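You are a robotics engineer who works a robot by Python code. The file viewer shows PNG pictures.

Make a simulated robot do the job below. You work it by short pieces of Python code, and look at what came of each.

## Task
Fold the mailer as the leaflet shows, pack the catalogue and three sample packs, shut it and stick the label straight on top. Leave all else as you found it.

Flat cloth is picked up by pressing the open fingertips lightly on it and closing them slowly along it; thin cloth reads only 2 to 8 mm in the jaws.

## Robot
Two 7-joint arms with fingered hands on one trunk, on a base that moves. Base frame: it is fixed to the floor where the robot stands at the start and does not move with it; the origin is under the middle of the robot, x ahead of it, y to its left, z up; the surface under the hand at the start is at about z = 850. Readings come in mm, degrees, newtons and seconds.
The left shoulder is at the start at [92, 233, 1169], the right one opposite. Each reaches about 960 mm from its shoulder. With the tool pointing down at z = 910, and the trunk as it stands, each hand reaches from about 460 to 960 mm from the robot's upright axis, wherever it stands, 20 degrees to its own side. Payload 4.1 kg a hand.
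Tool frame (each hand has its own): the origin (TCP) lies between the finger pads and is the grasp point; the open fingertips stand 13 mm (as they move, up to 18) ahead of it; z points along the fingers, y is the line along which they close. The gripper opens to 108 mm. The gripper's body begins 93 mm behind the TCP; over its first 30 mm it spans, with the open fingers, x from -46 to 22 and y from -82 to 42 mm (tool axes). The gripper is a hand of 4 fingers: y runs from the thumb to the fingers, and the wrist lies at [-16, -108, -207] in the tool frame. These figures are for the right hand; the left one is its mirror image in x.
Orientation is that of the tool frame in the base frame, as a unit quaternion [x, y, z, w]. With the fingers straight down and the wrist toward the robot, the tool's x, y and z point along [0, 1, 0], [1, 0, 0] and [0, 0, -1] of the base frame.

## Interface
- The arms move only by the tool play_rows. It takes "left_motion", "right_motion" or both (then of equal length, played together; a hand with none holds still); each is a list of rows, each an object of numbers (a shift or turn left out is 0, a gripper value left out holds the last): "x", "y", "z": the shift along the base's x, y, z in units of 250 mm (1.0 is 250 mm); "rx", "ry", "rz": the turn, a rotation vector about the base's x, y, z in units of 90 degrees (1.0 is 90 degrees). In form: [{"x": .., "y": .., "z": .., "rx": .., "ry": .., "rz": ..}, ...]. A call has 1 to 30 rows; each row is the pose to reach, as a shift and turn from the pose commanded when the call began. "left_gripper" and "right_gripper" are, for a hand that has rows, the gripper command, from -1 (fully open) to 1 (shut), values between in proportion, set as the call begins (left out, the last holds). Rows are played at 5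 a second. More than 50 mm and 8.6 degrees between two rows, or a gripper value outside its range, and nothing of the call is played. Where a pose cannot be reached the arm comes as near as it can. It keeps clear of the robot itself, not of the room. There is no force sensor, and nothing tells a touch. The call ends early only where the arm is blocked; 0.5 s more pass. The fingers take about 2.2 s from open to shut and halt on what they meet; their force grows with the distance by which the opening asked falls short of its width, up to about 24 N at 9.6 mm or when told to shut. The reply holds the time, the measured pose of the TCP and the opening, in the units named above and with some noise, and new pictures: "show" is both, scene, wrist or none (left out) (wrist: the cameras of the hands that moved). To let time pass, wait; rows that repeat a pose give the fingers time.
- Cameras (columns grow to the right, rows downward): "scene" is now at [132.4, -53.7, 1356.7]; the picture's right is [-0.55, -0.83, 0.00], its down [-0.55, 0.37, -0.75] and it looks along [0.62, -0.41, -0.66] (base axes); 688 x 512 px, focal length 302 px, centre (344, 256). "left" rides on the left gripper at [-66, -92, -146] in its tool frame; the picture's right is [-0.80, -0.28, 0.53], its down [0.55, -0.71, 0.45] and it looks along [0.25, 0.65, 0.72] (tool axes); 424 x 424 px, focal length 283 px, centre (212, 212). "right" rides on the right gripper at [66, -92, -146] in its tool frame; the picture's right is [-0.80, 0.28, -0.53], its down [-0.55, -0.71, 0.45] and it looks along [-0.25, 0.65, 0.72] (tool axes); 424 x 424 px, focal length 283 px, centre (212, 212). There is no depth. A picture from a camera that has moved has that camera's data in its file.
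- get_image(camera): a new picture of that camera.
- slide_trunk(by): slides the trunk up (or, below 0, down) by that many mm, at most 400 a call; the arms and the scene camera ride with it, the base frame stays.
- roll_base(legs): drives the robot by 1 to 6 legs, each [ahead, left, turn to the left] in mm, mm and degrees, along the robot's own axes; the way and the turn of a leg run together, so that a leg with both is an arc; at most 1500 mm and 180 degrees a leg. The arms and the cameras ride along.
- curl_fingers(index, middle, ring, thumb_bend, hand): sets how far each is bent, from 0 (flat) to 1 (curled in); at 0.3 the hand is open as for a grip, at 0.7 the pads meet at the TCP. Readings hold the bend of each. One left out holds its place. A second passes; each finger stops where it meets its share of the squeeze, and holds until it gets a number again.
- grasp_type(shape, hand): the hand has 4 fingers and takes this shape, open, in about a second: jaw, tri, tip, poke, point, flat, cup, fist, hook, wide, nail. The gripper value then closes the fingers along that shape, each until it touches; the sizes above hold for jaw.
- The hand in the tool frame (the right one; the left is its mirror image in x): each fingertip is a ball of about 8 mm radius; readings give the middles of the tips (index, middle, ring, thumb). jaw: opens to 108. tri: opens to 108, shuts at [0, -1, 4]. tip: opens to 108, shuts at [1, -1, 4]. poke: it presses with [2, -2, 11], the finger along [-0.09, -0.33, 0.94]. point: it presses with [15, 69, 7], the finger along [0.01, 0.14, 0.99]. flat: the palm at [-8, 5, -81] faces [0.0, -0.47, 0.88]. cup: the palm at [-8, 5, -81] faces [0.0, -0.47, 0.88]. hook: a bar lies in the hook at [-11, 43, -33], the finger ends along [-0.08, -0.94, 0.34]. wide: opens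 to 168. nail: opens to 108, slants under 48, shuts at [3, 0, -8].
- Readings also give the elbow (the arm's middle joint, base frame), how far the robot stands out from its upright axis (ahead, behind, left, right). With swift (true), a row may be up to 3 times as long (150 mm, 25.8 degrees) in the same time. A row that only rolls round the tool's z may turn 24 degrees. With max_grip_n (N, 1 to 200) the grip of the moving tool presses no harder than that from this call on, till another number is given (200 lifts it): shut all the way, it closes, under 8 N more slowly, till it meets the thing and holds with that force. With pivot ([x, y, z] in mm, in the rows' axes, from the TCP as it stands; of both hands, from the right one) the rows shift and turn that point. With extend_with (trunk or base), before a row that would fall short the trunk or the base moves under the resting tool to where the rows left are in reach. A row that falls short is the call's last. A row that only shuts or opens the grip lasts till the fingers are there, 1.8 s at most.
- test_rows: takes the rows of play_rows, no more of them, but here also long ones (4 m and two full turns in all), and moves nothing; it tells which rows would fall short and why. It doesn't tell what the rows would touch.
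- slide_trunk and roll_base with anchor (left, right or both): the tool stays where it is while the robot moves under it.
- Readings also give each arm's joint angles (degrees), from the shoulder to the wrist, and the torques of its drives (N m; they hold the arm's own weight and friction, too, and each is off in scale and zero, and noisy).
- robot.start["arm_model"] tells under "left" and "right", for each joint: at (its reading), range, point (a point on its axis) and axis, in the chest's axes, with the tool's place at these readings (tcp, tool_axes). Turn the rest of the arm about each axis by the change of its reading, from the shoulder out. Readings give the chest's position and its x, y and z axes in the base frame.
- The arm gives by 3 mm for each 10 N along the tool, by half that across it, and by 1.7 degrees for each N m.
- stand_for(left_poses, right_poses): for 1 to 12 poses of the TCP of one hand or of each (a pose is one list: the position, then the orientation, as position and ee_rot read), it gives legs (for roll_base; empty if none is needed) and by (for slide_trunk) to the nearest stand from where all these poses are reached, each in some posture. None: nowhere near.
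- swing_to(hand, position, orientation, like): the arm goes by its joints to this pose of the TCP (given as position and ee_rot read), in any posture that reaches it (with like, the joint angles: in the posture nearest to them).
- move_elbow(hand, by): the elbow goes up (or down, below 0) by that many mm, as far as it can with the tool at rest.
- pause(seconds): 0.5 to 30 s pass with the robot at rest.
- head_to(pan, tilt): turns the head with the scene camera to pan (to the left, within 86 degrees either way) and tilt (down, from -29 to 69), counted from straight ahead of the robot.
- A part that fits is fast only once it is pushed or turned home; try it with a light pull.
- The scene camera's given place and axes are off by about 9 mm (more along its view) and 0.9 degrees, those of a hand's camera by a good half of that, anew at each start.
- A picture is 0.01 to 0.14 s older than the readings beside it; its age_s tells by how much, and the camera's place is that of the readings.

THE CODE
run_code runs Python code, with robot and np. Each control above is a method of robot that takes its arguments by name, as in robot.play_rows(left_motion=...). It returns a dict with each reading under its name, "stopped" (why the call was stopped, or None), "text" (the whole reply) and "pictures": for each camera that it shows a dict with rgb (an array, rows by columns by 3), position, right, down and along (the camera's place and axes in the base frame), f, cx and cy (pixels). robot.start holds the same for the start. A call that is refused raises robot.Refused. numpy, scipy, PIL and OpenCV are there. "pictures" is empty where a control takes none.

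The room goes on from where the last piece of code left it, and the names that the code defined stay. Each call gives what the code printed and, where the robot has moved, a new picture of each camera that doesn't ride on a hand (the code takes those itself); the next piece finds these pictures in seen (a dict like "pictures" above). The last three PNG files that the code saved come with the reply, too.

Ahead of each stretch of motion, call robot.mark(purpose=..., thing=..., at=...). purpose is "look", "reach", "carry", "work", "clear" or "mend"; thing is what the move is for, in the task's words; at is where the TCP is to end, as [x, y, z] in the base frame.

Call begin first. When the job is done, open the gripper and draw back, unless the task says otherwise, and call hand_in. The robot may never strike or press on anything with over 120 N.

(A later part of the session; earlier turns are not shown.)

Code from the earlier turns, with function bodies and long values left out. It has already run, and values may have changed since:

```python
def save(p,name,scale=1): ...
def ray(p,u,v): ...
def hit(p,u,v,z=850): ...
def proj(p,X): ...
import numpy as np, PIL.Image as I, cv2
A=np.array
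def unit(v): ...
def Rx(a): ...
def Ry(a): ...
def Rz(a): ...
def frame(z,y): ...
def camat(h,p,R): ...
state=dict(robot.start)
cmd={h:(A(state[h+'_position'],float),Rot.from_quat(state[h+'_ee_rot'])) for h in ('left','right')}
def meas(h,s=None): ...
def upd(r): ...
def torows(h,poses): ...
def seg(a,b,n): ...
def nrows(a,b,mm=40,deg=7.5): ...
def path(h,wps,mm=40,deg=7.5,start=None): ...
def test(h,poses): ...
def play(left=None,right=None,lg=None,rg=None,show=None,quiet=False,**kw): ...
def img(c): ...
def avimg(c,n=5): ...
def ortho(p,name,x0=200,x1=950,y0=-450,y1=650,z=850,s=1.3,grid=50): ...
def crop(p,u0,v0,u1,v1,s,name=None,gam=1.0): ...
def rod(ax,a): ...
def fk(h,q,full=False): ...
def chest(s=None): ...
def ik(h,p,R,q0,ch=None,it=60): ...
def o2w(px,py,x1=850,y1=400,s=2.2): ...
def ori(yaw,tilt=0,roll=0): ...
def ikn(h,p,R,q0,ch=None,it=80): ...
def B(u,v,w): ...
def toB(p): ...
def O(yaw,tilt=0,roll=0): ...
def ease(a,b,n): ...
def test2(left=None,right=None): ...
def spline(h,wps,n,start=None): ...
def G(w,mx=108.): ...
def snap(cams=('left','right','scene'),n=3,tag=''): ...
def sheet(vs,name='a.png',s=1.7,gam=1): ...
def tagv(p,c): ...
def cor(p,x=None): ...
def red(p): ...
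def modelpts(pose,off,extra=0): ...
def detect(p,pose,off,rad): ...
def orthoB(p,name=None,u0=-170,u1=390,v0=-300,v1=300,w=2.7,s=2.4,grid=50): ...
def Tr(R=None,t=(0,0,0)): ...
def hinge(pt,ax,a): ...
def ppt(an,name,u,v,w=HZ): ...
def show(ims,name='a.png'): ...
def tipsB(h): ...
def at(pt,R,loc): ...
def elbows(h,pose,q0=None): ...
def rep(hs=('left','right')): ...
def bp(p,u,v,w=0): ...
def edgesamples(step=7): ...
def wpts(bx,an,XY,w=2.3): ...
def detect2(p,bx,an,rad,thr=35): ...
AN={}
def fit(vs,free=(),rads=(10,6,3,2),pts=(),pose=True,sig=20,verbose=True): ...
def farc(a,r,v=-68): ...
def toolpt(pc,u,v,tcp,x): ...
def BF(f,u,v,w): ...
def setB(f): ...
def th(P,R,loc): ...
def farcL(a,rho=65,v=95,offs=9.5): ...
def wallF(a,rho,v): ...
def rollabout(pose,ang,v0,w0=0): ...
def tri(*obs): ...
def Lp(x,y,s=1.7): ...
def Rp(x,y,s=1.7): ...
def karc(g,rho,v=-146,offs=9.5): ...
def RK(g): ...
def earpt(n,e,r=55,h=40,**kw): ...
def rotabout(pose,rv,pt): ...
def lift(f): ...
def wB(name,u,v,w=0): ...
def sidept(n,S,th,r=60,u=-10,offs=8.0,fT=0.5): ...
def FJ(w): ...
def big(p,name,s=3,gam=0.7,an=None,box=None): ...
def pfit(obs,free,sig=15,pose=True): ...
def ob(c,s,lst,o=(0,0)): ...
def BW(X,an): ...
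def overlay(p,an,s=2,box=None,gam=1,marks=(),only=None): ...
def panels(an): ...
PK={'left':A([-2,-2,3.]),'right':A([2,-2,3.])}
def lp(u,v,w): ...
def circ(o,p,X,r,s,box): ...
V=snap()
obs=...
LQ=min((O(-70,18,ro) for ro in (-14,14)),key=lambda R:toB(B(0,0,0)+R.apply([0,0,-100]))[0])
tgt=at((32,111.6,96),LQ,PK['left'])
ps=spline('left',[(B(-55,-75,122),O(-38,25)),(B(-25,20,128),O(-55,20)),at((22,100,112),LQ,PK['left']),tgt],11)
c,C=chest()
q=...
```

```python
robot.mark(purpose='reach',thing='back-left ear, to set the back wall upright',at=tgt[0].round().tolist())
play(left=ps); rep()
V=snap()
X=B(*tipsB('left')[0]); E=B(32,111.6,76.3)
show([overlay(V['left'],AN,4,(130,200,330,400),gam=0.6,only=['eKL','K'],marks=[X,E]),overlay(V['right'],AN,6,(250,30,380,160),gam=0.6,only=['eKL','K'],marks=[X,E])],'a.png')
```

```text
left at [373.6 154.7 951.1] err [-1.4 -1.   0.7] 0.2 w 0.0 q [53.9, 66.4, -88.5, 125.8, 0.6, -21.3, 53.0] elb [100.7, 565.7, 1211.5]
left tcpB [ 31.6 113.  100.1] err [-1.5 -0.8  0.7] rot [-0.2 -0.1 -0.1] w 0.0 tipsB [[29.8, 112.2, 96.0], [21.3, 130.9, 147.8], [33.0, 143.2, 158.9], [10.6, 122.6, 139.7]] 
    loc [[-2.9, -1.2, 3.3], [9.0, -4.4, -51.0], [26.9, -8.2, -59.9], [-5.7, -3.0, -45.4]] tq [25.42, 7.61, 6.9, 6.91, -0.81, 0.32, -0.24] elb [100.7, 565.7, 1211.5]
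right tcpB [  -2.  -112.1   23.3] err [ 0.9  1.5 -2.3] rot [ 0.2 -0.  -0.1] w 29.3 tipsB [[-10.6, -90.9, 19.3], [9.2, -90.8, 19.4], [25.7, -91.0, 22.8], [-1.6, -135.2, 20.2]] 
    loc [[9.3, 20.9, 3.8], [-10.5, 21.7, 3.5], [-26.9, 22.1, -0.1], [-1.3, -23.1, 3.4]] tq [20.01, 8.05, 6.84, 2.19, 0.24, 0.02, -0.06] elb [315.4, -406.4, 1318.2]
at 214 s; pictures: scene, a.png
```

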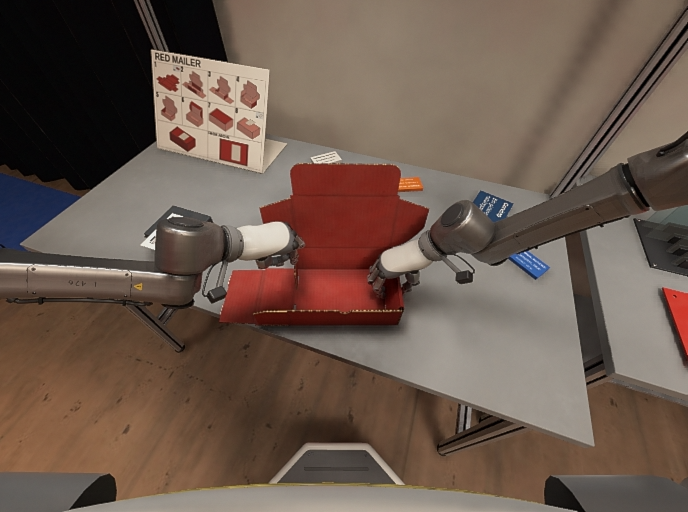

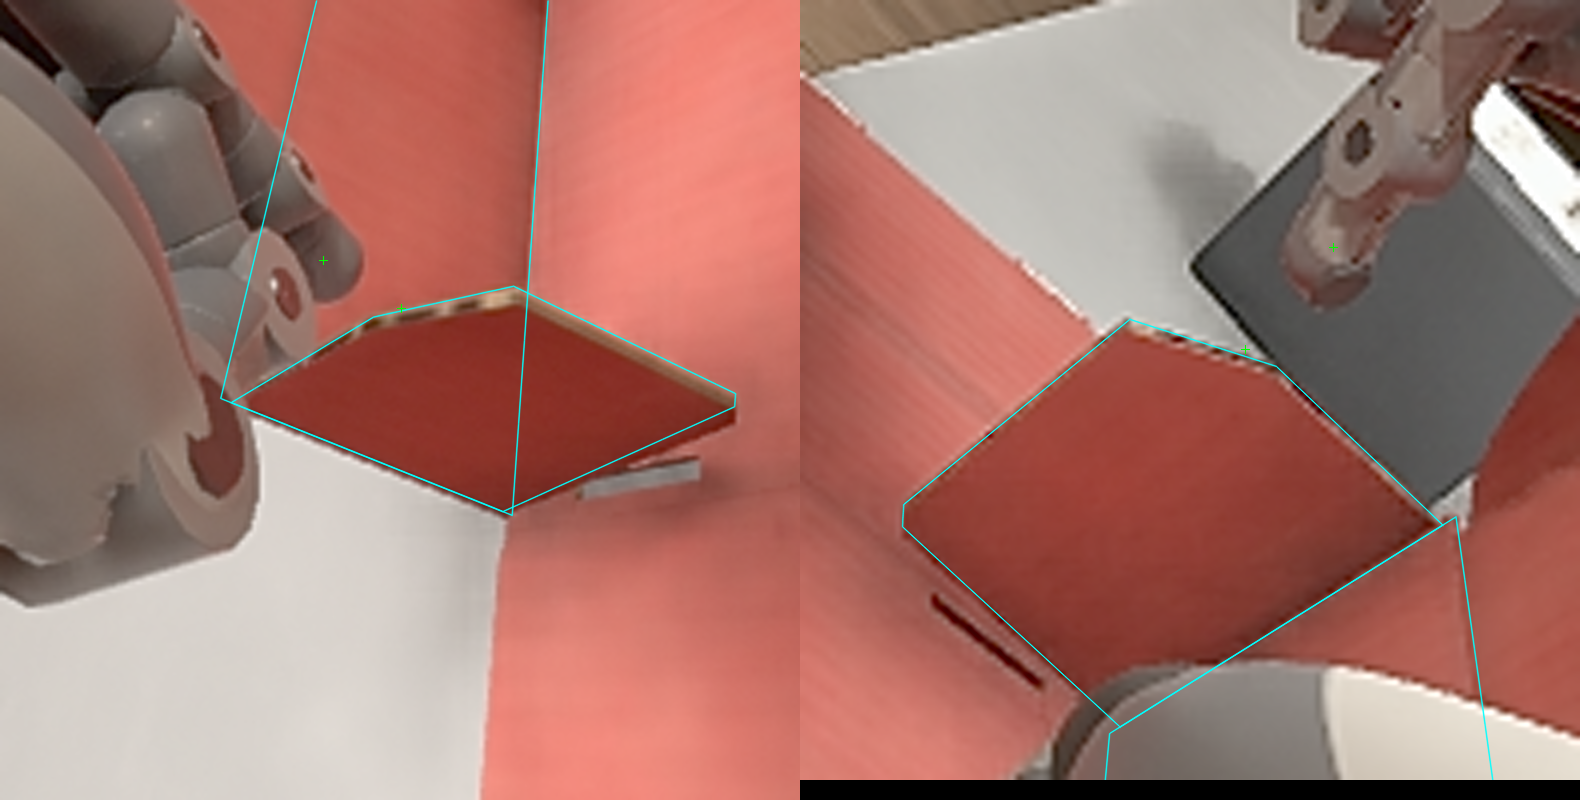

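```python
PK['left']=A(state['left_fingertips'][0]); off=cmd['left'][0]-meas('left')[0]
def lq(u,v,w): p,R=at((u,v,w),LQ,PK['left']); return (p+off*[1,1,0],R)
robot.mark(purpose='work',thing='back wall of the mailer',at=lq(32,113.7,77)[0].round().tolist())
play(left=[lq(*p) for p in ((40,113.3,91),(44,113.7,86),(42,113.7,83),(38,113.7,80.5),(34.5,113.7,78.5),(32,113.7,77))])
rep()
V=snap()
X=B(*tipsB('left')[0]); an={**AN,'K':90}
show([overlay(V['left'],an,4,(130,200,330,400),gam=0.6,only=['eKL','K'],marks=[X]),overlay(V['right'],an,6,(250,30,380,160),gam=0.6,only=['eKL','K'],marks=[X])],'a.png')
big(V['scene'],'s.png',5,0.8,an,(200,150,460,360))
```

```text
left at [376.  156.8 933.5] err [-1.1 -0.7  1.4] 0.2 w 0.0 q [51.1, 65.0, -87.4, 123.5, -0.8, -20.3, 52.2] elb [96.3, 561.7, 1194.7]
left tcpB [ 34.3 114.7  82.5] err [-1.1 -0.5  1.4] rot [-0.2 -0.1 -0.1] w 0.0 tipsB [[33.6, 112.4, 79.7], [24.0, 132.6, 130.2], [35.7, 145.0, 141.3], [13.2, 124.3, 122.1]] 
    loc [[-2.2, 1.0, 2.8], [9.0, -4.4, -51.0], [26.9, -8.2, -59.9], [-5.7, -3.0, -45.4]] tq [22.82, 7.5, 6.66, 6.64, -0.75, 0.29, -0.27] elb [96.3, 561.7, 1194.7]
right tcpB [  -2.1 -112.2   23.2] err [ 0.9  1.4 -2.4] rot [ 0.2 -0.  -0.1] w 29.3 tipsB [[-10.6, -91.0, 19.2], [9.2, -90.9, 19.3], [25.6, -91.1, 22.7], [-1.6, -135.3, 20.1]] 
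    loc [[9.3, 20.9, 3.8], [-10.5, 21.7, 3.5], [-26.9, 22.1, -0.1], [-1.3, -23.1, 3.4]] tq [20.09, 8.14, 6.77, 2.31, 0.21, 0.05, -0.05] elb [315.4, -406.4, 1318.2]
at 216 s; pictures: scene, a.png, s.png
```

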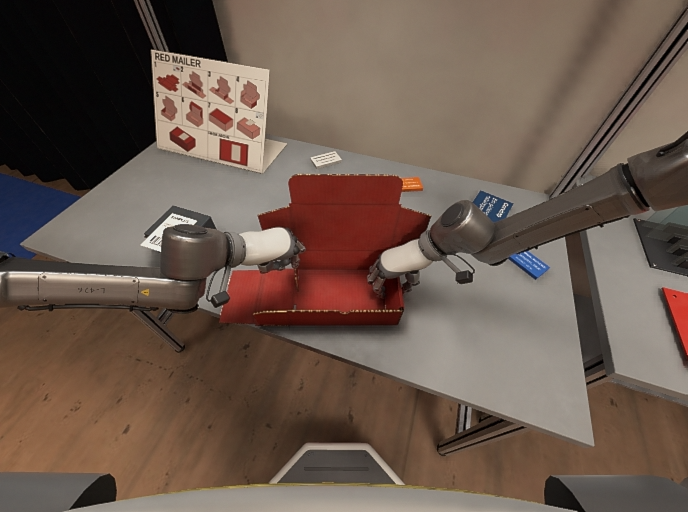

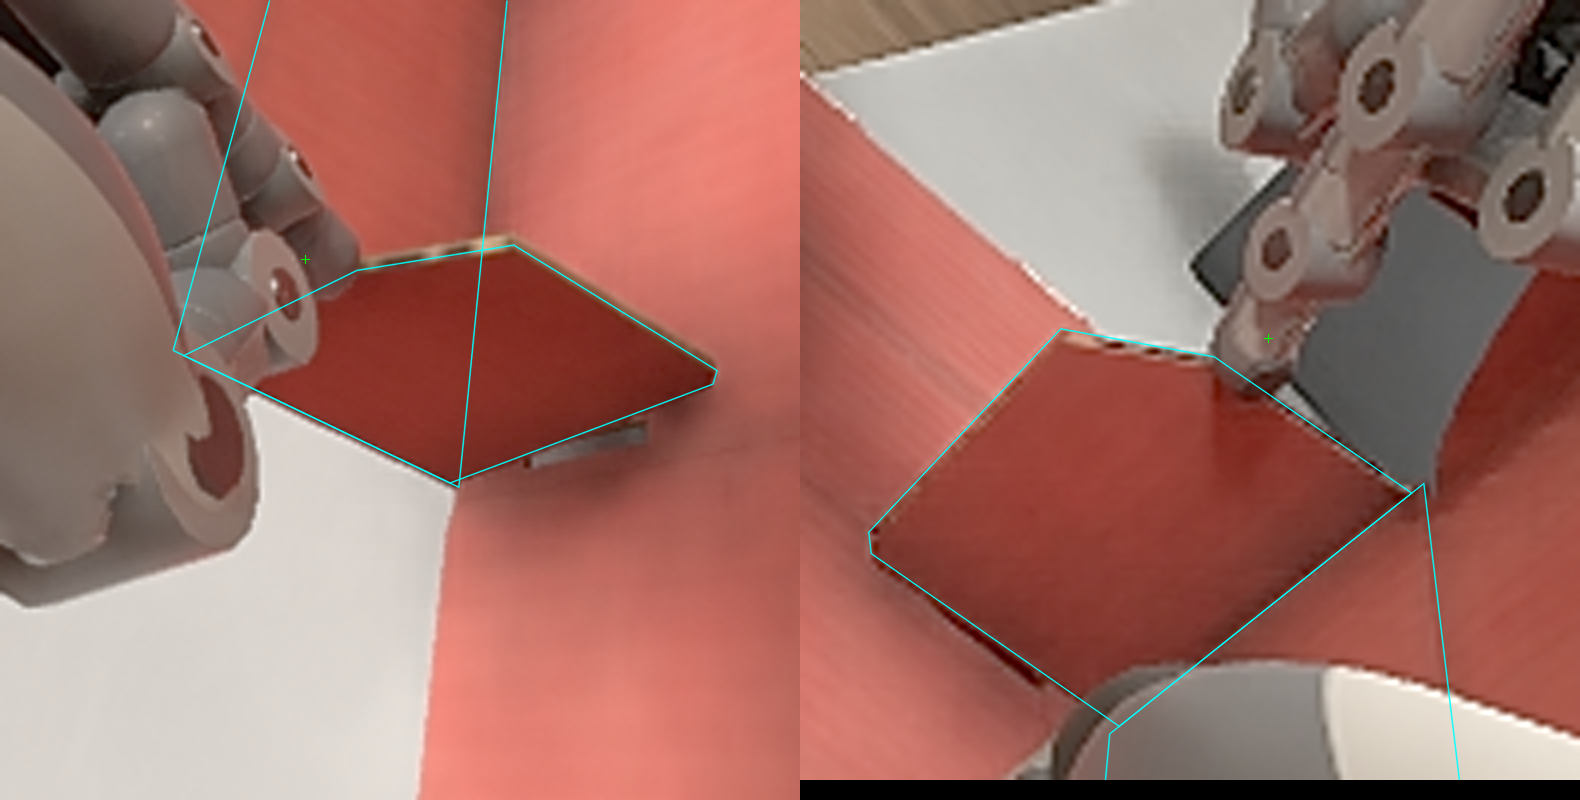

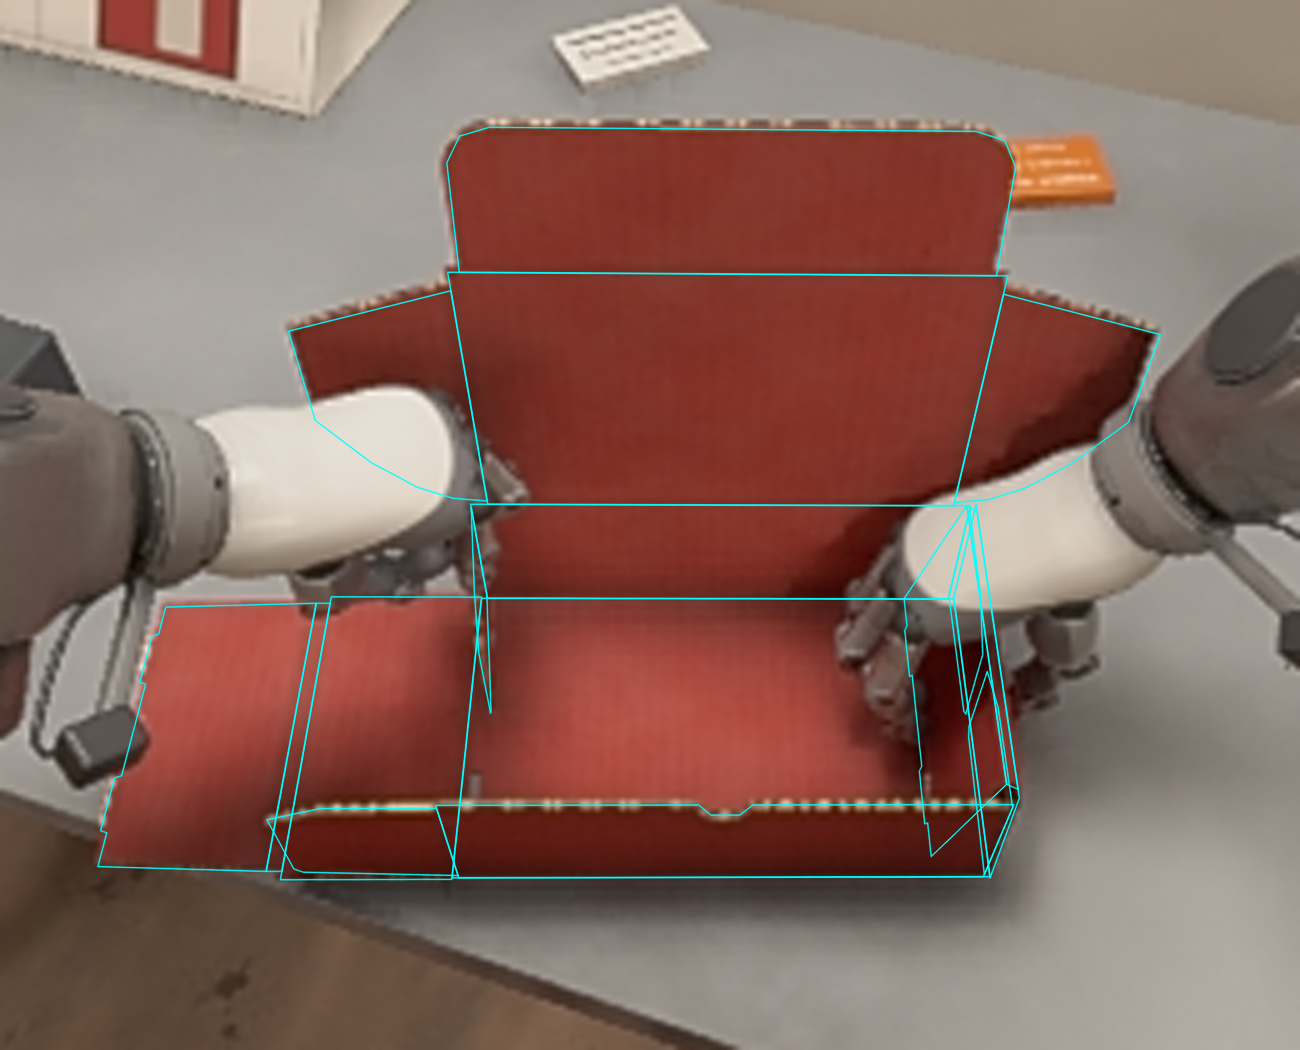

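```python
robot.mark(purpose='work',thing='right inner wall of the mailer',at=B(-2,-118,24).round().tolist())
pr=[(B(-2,v,w),O(90,t)) for v,w,t in ((-114,28,1),(-116,30,3),(-117.5,32,5),(-118,32,5),(-118,32,5),(-118,32,5))]
play(left=[lq(31,113.9,76),lq(30.5,114,75)],right=pr,rg=1,max_grip_n=200)
rep(); print(state['right_bend'])
V=snap()
show([overlay(V['right'],None,4,(70,100,270,300),gam=0.6),overlay(V['scene'],None,12,(355,265,420,332),gam=0.7)],'a.png')
```

```text
left at [375.6 156.7 932.9] err [ 0.1 -0.9  2.8] 0.3 w 0.0 q [50.7, 65.0, -87.2, 123.4, -1.0, -20.2, 52.2] elb [98.0, 562.9, 1194.8]
right at [369.9 -78.1 880. ] err [-0.5  0.6 -3. ] 0.1 w 12.7 q [79.2, 58.9, -120.9, 104.7, -14.7, 16.2, 73.6] elb [297.0, -439.0, 1292.2]
left tcpB [ 33.9 114.7  81.9] err [-0.1 -0.9  2.8] rot [-0.2 -0.2 -0.1] w 0.0 tipsB [[33.2, 112.3, 79.1], [23.5, 132.6, 129.6], [35.1, 144.9, 140.7], [12.8, 124.3, 121.5]] 
    loc [[-2.2, 1.0, 2.8], [9.0, -4.4, -51.0], [26.9, -8.2, -59.9], [-5.7, -3.0, -45.4]] tq [22.03, 7.74, 5.2, 6.23, -0.53, 0.16, -0.3] elb [98.0, 562.9, 1194.8]
right tcpB [  -2.4 -117.4   29. ] err [-0.4  0.6 -3. ] rot [ 0.  -0.1  0.1] w 12.7 tipsB [[-11.6, -105.5, 25.8], [7.6, -104.2, 28.4], [25.6, -103.9, 31.0], [-3.9, -125.2, 27.7]] 
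    loc [[9.2, 11.5, 4.2], [-10.0, 13.0, 1.8], [-28.1, 13.5, -0.8], [1.5, -7.9, 0.6]] tq [20.04, 8.5, 8.56, 3.22, 0.43, 0.31, -0.06] elb [297.0, -439.0, 1292.2]
[0.68, 0.68, 0.67, 0.67]
at 217 s; pictures: scene, a.png
```

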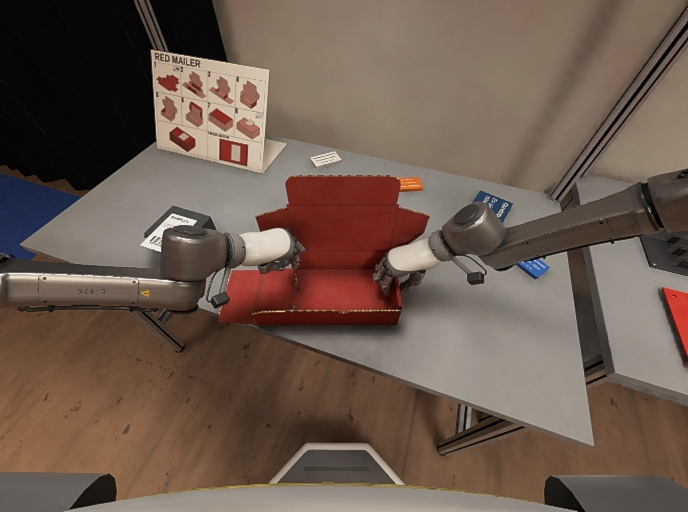

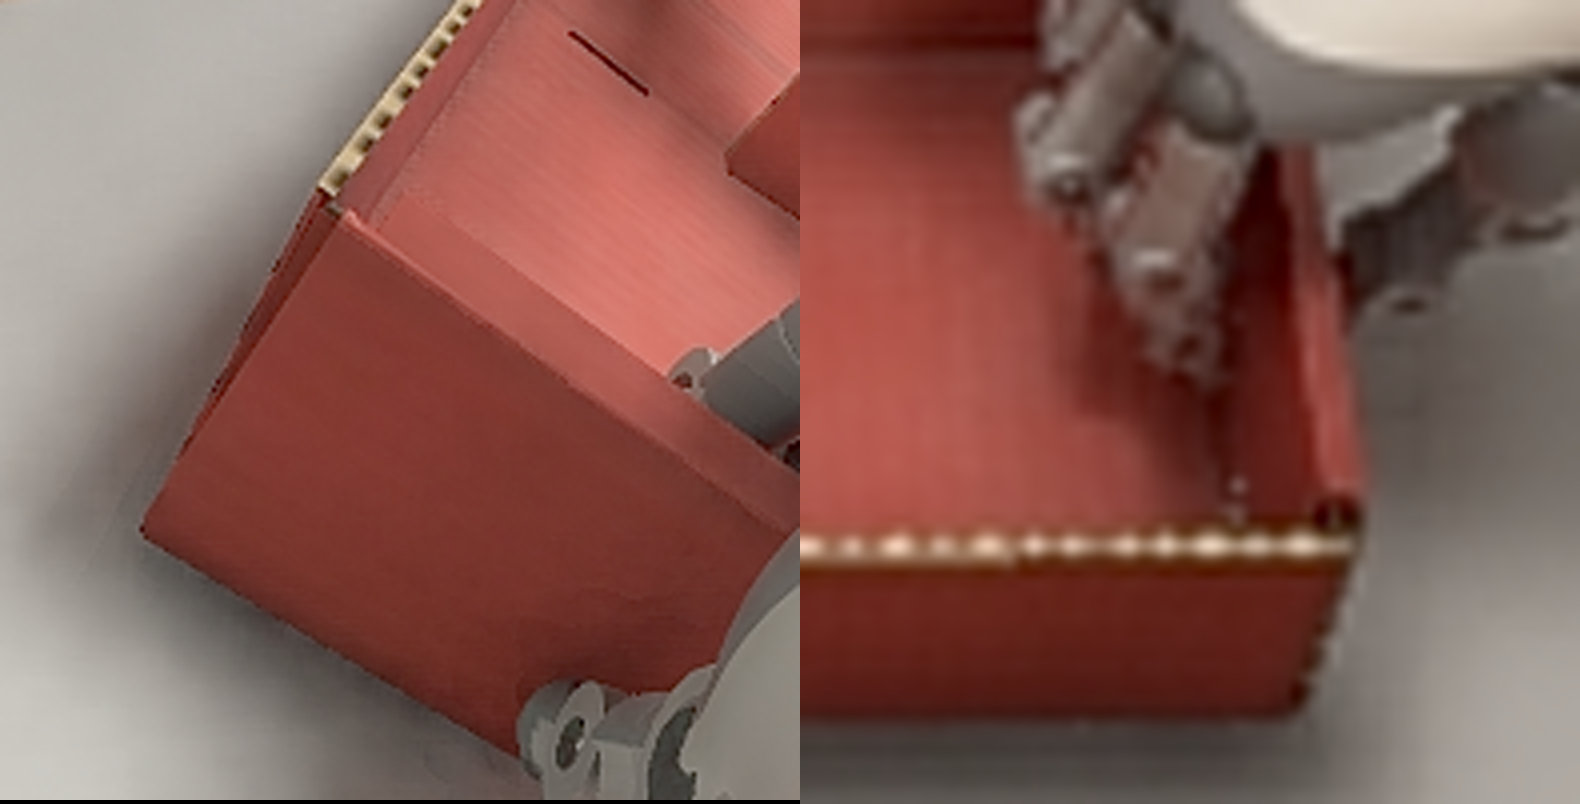

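```python
Vb=V
pr=[(B(-2,-118,w),O(90,t)) for w,t in ((30,3),(27,0),(24,-2),(22,-4),(20,-6),(20,-6))]
play(right=pr)
rep(); print(state['right_bend'])
V=snap()
show([overlay(V['right'],None,4,(70,100,270,300),gam=0.6),overlay(V['scene'],None,12,(355,265,420,332),gam=0.7)],'a.png')
def stripw(p,u=-45):
    c=cor(p); ims=[]
    a=proj(c,B(u-22,-120.4,77.8)); b=proj(c,B(u+22,-120.4,77.8)); d=(b-a)/np.linalg.norm(b-a); n=A([d[1],-d[0]])
    t=np.arange(-12,25,0.25); s=np.linspace(0,1,40)
    P=a+(b-a)*s[:,None,None]+n*t[None,:,None]
    im=cv2.remap(np.asarray(p['rgb'],np.float32),(P[...,0]-0.5).astype('f4'),(P[...,1]-0.5).astype('f4'),cv2.INTER_CUBIC)
    exp={T:round(float((proj(c,B(u,-120.4+7*np.sin(np.radians(T))-np.cos(np.radians(T)),77.8+7*np.cos(np.radians(T))+np.sin(np.radians(T))))-proj(c,B(u,-121.4,77.8)))@n),1) for T in (45,60,70,80,90)}
    return cv2.resize(np.clip(im*1.3,0,255).astype('uint8'),None,fx=5,fy=10,interpolation=cv2.INTER_LINEAR),exp
i1,e1=stripw(Vb['right']); i2,e2=stripw(V['right']); print(e1,e2); I.fromarray(np.vstack([i1,i2])).save('b.png')
```

```text
right at [369.1 -75.7 875.6] err [-1.3  3.   4.6] 0.7 w 10.7 q [91.2, 51.0, -133.7, 105.4, -15.4, 10.7, 82.9] elb [324.7, -375.7, 1340.6]
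left tcpB [ 32.7 115.5  81.3] err [-1.3 -0.1  2.2] rot [-0.2 -0.2 -0.1] w 0.0 tipsB [[32.0, 113.1, 78.5], [22.2, 133.3, 129.0], [33.9, 145.7, 140.1], [11.5, 125.0, 120.9]] 
    loc [[-2.2, 1.0, 2.8], [9.0, -4.4, -51.0], [26.9, -8.2, -59.9], [-5.7, -3.0, -45.4]] tq [22.7, 7.46, 5.38, 6.11, -0.5, 0.31, -0.29] elb [96.3, 565.3, 1190.9]
right tcpB [  -2.9 -114.9   24.6] err [-0.9  3.1  4.6] rot [ 0.6  0.1 -0.3] w 10.7 tipsB [[-11.1, -105.2, 21.4], [6.1, -104.2, 21.2], [25.2, -104.7, 25.4], [-4.1, -124.2, 23.3]] 
    loc [[8.2, 9.9, 2.3], [-9.0, 11.0, 2.4], [-28.1, 10.2, -1.8], [1.1, -9.2, 2.2]] tq [13.27, 4.28, 1.9, -0.69, -0.28, -1.02, -0.31] elb [324.7, -375.7, 1340.6]
[0.7, 0.7, 0.69, 0.67]
{45: 15.6, 60: 15.3, 70: 14.5, 80: 13.4, 90: 11.9} {45: 16.6, 60: 17.1, 70: 16.9, 80: 16.2, 90: 15.2}
at 219 s; pictures: scene, a.png, b.png
```

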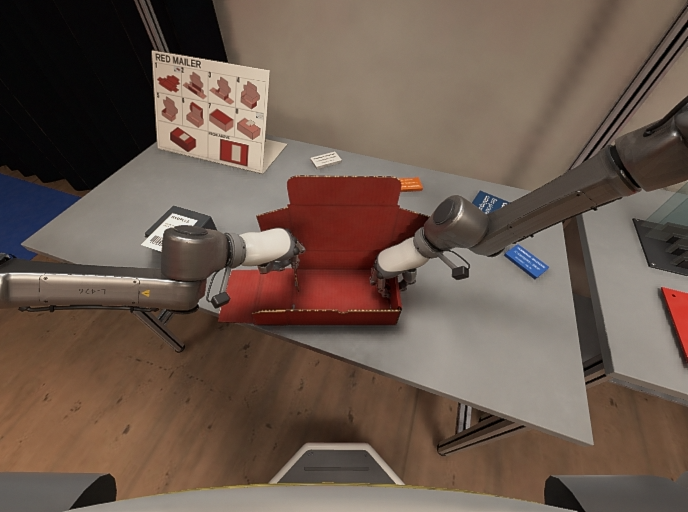

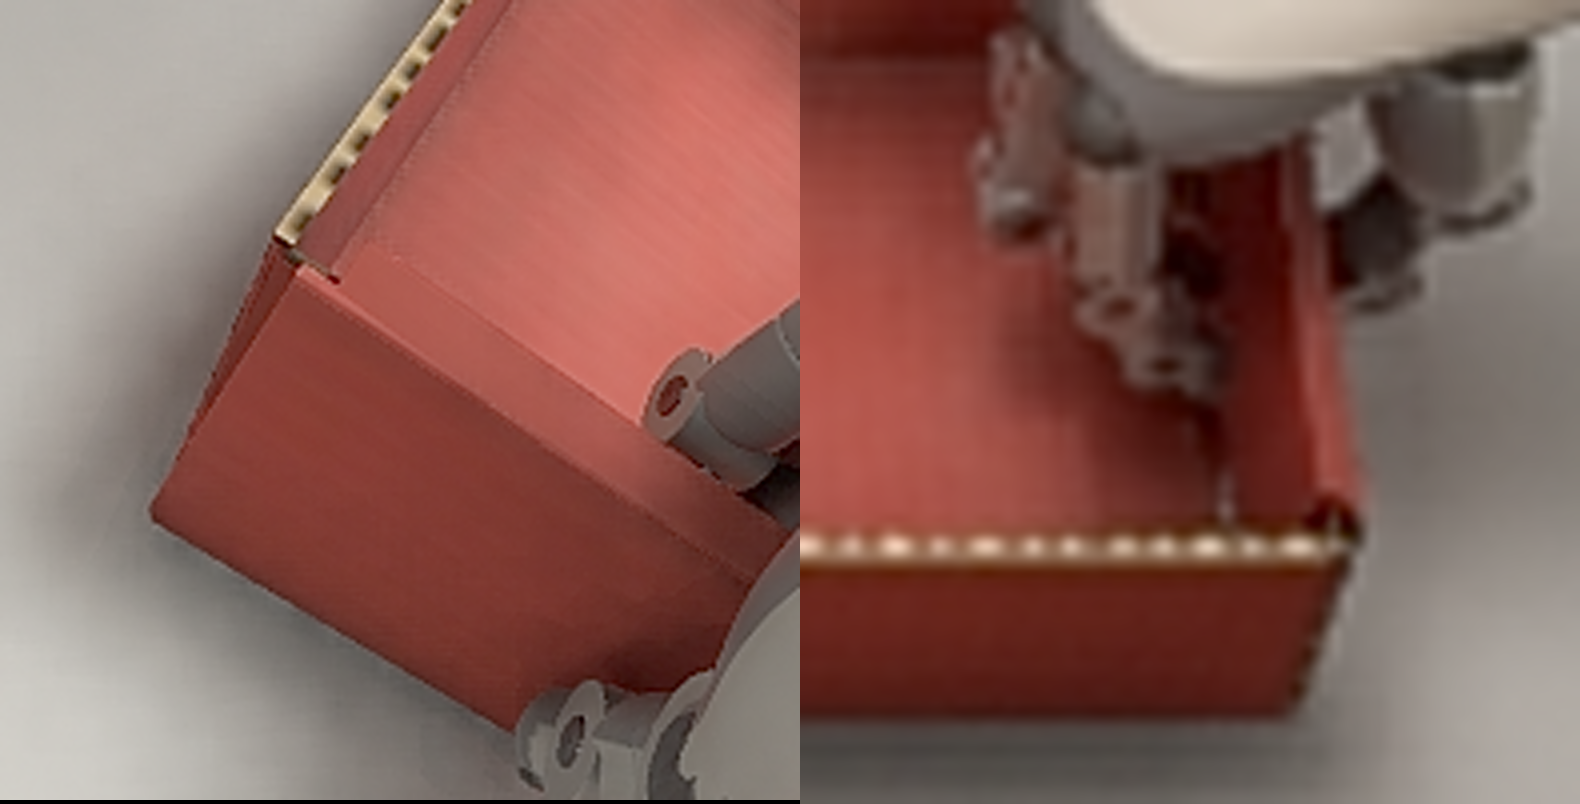

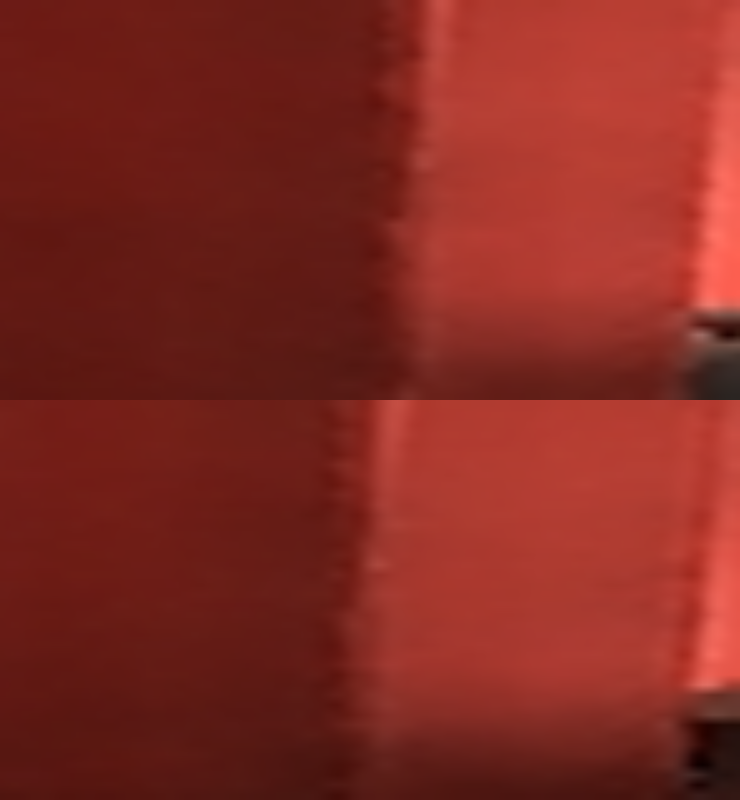

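```python
LP=O(-30,28)
robot.mark(purpose='reach',thing='top strip of the right wall',at=B(-58,-114,100).round().tolist())
tgt=at((-58,-113.5,100),LP,PK['left'])
ps=[lq(32,113.9,82),lq(32,112,95)]
ps+=spline('left',[at((15,85,116),LQ,PK['left']),(B(-28,15,128),O(-55,20)),(B(-58,-75,122),O(-38,25)),tgt],10,start=ps[-1])
pr=[(B(-2,-118,w),O(90,t)) for w,t in ((20,-6),(21,-5),(22,-4),(23,-3),(24,-2))]
test2(ps,pr+[pr[-1]]*7)
play(left=ps,right=pr); rep()
V=snap()
show([overlay(V['left'],None,8,(190,240,290,340),gam=0.5),overlay(V['right'],None,4,(70,100,270,300),gam=0.6)],'a.png')
big(V['scene'],'s.png',5,0.8,{**AN,'K':90},(200,150,460,360))
```

```text
every row is in reach
left fingertips at the last pose, as now bent (base frame): [[316.0, -82.0, 952.0], [292.0, -60.0, 997.0], [292.0, -41.0, 1003.0], [290.0, -76.0, 992.0]]
right fingertips at the last pose, as now bent (base frame): [[362.0, -68.0, 869.0], [379.0, -65.0, 870.0], [397.0, -62.0, 874.0], [371.0, -86.0, 871.0]]
left at [314.6 -80.2 954. ] err [-0.4 -1.5 -0.5] 0.2 w 0.0 q [44.0, 19.7, -89.1, 123.7, -22.0, -84.9, 80.5] elb [171.6, 334.6, 1015.5]
right at [369.2 -76.6 875.6] err [-1.2  2.1  0.6] 0.2 w 10.7 q [87.2, 54.0, -129.5, 105.2, -15.6, 12.3, 79.7] elb [316.0, -401.6, 1322.6]
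left tcpB [ -57.5 -112.2  103. ] err [-0.6 -1.5 -0.5] rot [-0.1 -0.  -0.1] w 0.0 tipsB [[-57.5, -115.7, 100.4], [-77.1, -90.4, 145.9], [-74.6, -71.1, 152.0], [-81.1, -105.1, 141.7]] 
    loc [[-3.0, 0.3, 3.1], [9.0, -4.4, -51.0], [26.9, -8.2, -59.9], [-5.7, -3.0, -45.4]] tq [22.08, -1.13, 5.37, 8.8, -1.6, 0.29, -0.29] elb [171.6, 334.6, 1015.5]
right tcpB [  -2.9 -115.8   24.6] err [-0.9  2.2  0.6] rot [ 0.2  0.  -0. ] w 10.7 tipsB [[-9.2, -105.3, 20.8], [7.1, -103.4, 22.5], [24.8, -104.1, 25.4], [-3.7, -124.1, 24.0]] 
    loc [[6.3, 10.6, 3.5], [-10.0, 12.4, 1.7], [-27.7, 11.7, -1.2], [0.8, -8.3, 0.9]] tq [17.1, 7.97, 4.14, -0.4, 0.04, -0.94, -0.17] elb [316.0, -401.6, 1322.6]
at 223 s; pictures: scene, a.png, s.png
```

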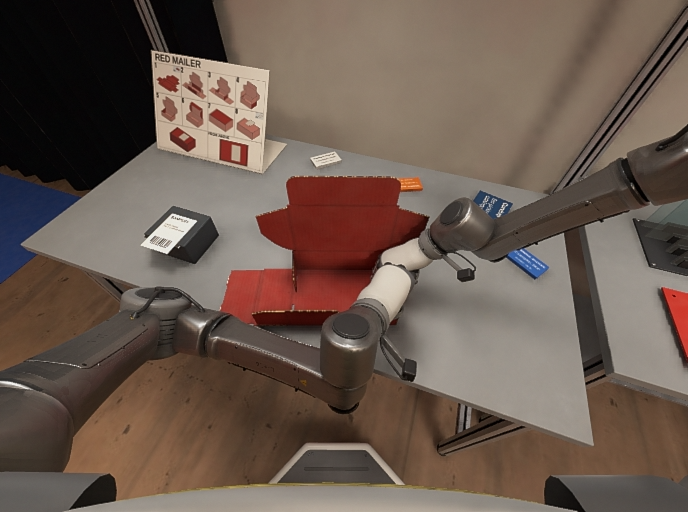

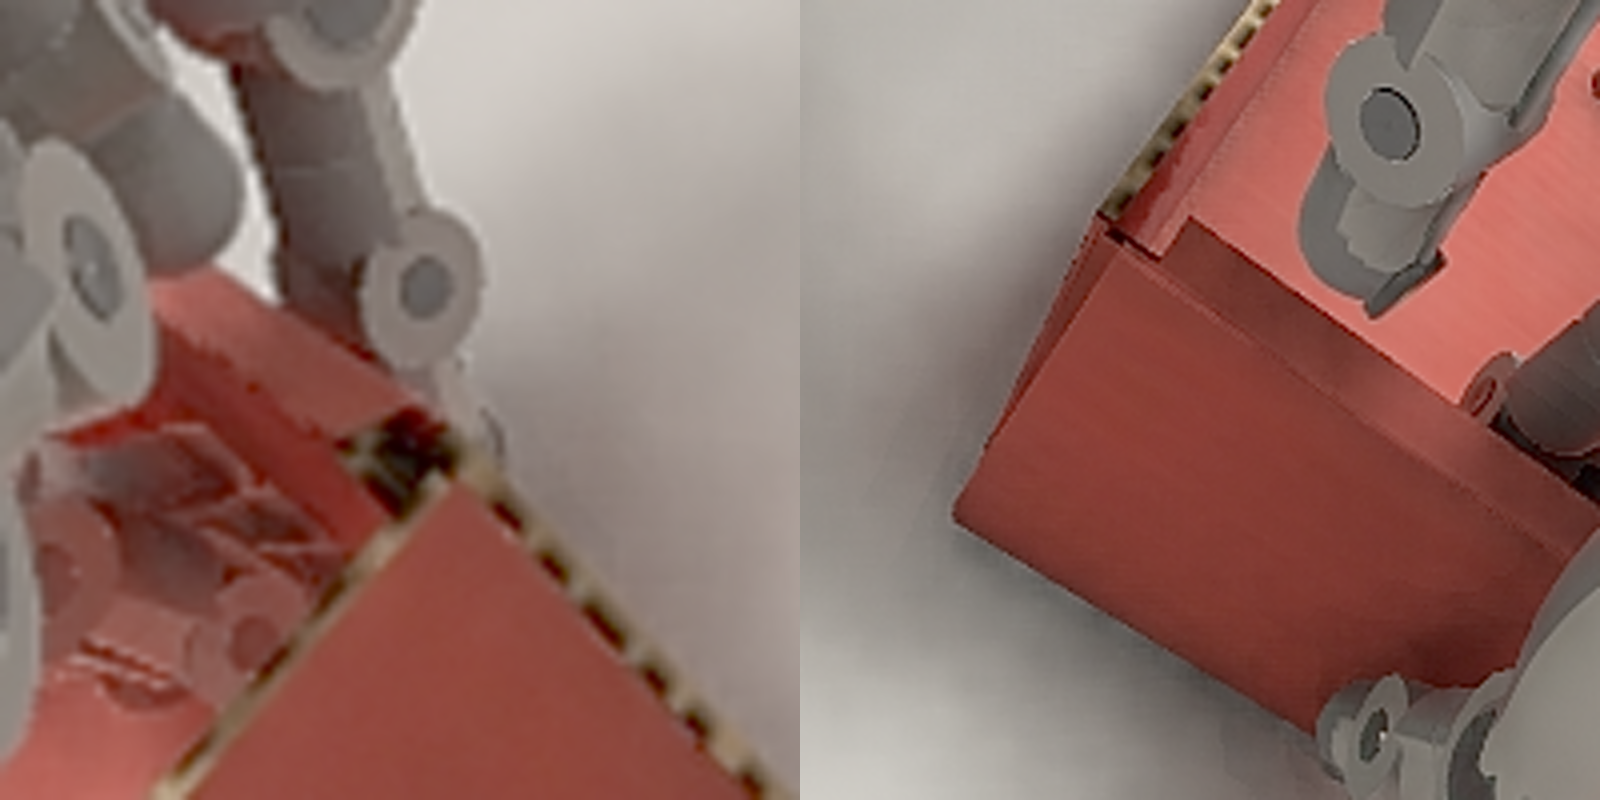

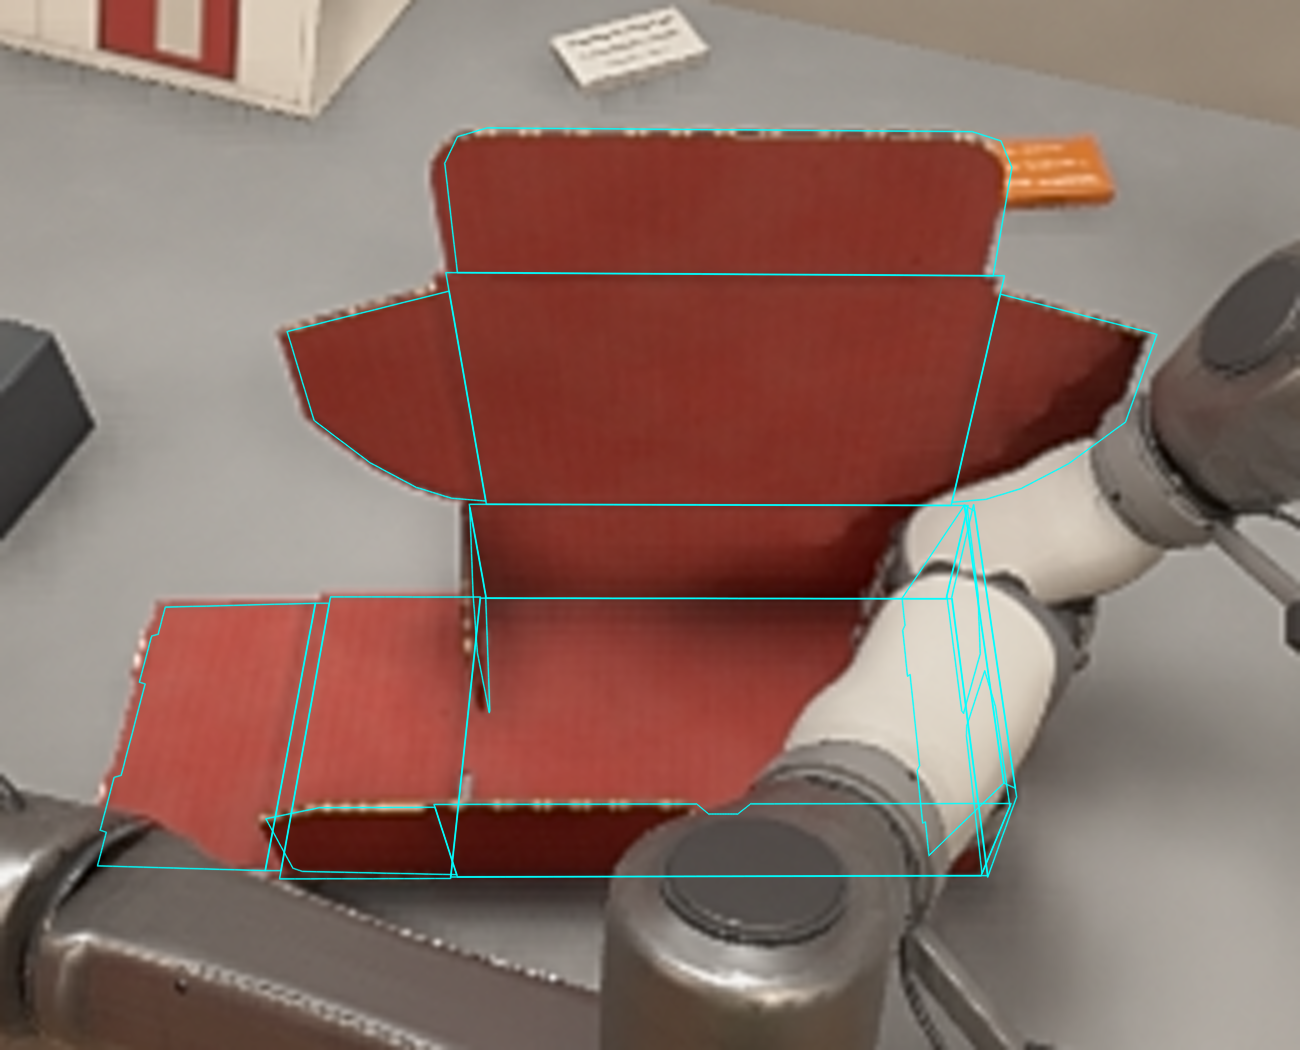

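```python
r_,s_,l_=V['right'],V['scene'],V['left']
ap=tri((r_,70+392/4,100+218/4),(l_,190+335/8,240+443/8)); print('apex',ap)
tc=tri((r_,70+322/4,100+250/4),(l_,190+468/8,240+452/8)); print('T',tc)
print('F',tri((r_,70+303/4,100+218/4),(l_,190+455/8,240+478/8)))
print(tipsB('left')[0])
```

```text
apex (array([ -73.6, -110.8,   82.3]), np.float64(0.4))
T (array([ -78.5, -116.9,   76.6]), np.float64(1.4))
F (array([ -81.7, -114.8,   77.8]), np.float64(0.7))
[ -57.54989406 -115.67969205  100.40888196]
at 223 s; pictures: none, as the robot has not moved
```

```python
PK['left']=A(state['left_fingertips'][0]); off=cmd['left'][0]-meas('left')[0]
robot.mark(purpose='work',thing='tabs of the right wall',at=B(-58,-112,86).round().tolist())
pl=[lp(-59,v,w) for v,w in ((-113,95),(-112.8,90),(-112.8,85),(-112.8,80),(-112.8,76),(-112.8,74))]
pr=[(B(-2,-117.5,w),O(90,t)) for w,t in ((24,-2),(24,-2),(23,-3),(21,-3.5),(20,-4),(19,-4))]
play(left=pl,right=pr); rep()
Vb=snap()
play(right=[cmd['right']]*3,rg=1,max_grip_n=6); rep()
V=snap()
show([overlay(Vb['left'],None,12,(195,245,255,305),gam=0.5),overlay(V['left'],None,12,(195,245,255,305),gam=0.5)],'a.png')
show([overlay(V['right'],None,4,(70,100,270,300),gam=0.6)],'b.png')
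```

```text
left at [310.8 -77.  938.7] err [-2.3 -1.  11.1] 1.1 w 0.0 q [42.5, 20.6, -90.6, 121.8, -25.1, -82.2, 82.4] elb [160.2, 345.2, 1008.7]
right at [369.4 -74.7 875.6] err [-0.9  3.5  5.6] 0.7 w 10.8 q [88.8, 52.3, -131.5, 104.7, -15.6, 11.6, 80.9] elb [322.3, -390.1, 1327.8]
left tcpB [ -60.9 -108.5   87.7] err [-2.5 -0.7 11.1] rot [-0.7 -0.9 -0.1] w 0.0 tipsB [[-58.8, -112.2, 85.4], [-81.1, -86.3, 130.1], [-78.7, -66.9, 136.0], [-85.0, -101.0, 125.9]] 
    loc [[-2.1, 2.1, 3.8], [9.0, -4.4, -51.0], [26.9, -8.2, -59.9], [-5.7, -3.0, -45.4]] tq [10.77, 2.54, -1.95, 2.95, 3.28, -0.44, -0.56] elb [160.2, 345.2, 1008.7]
right tcpB [  -2.5 -113.9   24.6] err [-0.5  3.6  5.6] rot [ 0.4 -0.4  0.3] w 10.8 tipsB [[-9.8, -103.3, 19.9], [7.5, -101.6, 22.2], [25.1, -102.0, 25.3], [-3.2, -122.3, 24.2]] 
    loc [[7.3, 10.9, 4.0], [-10.0, 12.4, 1.7], [-27.7, 11.7, -1.2], [0.8, -8.3, 0.9]] tq [15.76, 5.05, 3.43, 0.26, 0.04, -1.0, -0.27] elb [322.3, -390.1, 1327.8]
right at [370.4 -76.5 871.5] err [0.1 1.7 1.5] 0.5 w 12.2 q [88.6, 52.2, -131.5, 104.8, -15.7, 11.2, 80.8] elb [320.2, -391.0, 1325.7]
left tcpB [ -61.6 -108.7   86.4] err [-3.2 -0.8  9.8] rot [-0.7 -0.6 -0.3] w 0.0 tipsB [[-60.2, -112.2, 84.1], [-81.5, -86.3, 128.9], [-79.1, -67.0, 134.8], [-85.6, -101.0, 124.7]] 
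    loc [[-2.3, 1.5, 3.5], [9.0, -4.4, -51.0], [26.9, -8.2, -59.9], [-5.7, -3.0, -45.4]] tq [9.38, 2.42, -2.74, 3.36, 3.02, -0.63, -0.6] elb [159.4, 342.8, 1012.2]
right tcpB [  -1.7 -115.8   20.5] err [0.3 1.7 1.5] rot [ 0.3 -0.3  0.1] w 12.2 tipsB [[-9.2, -104.0, 16.0], [8.0, -101.1, 16.1], [25.2, -101.9, 20.1], [-2.4, -126.4, 19.1]] 
    loc [[7.5, 12.1, 3.7], [-9.7, 15.0, 3.5], [-26.9, 13.9, -0.3], [0.7, -10.5, 2.1]] tq [17.71, 7.57, 4.23, 1.08, -0.01, -0.44, -0.2] elb [320.2, -391.0, 1325.7]
at 226 s; pictures: scene, a.png, b.png
```

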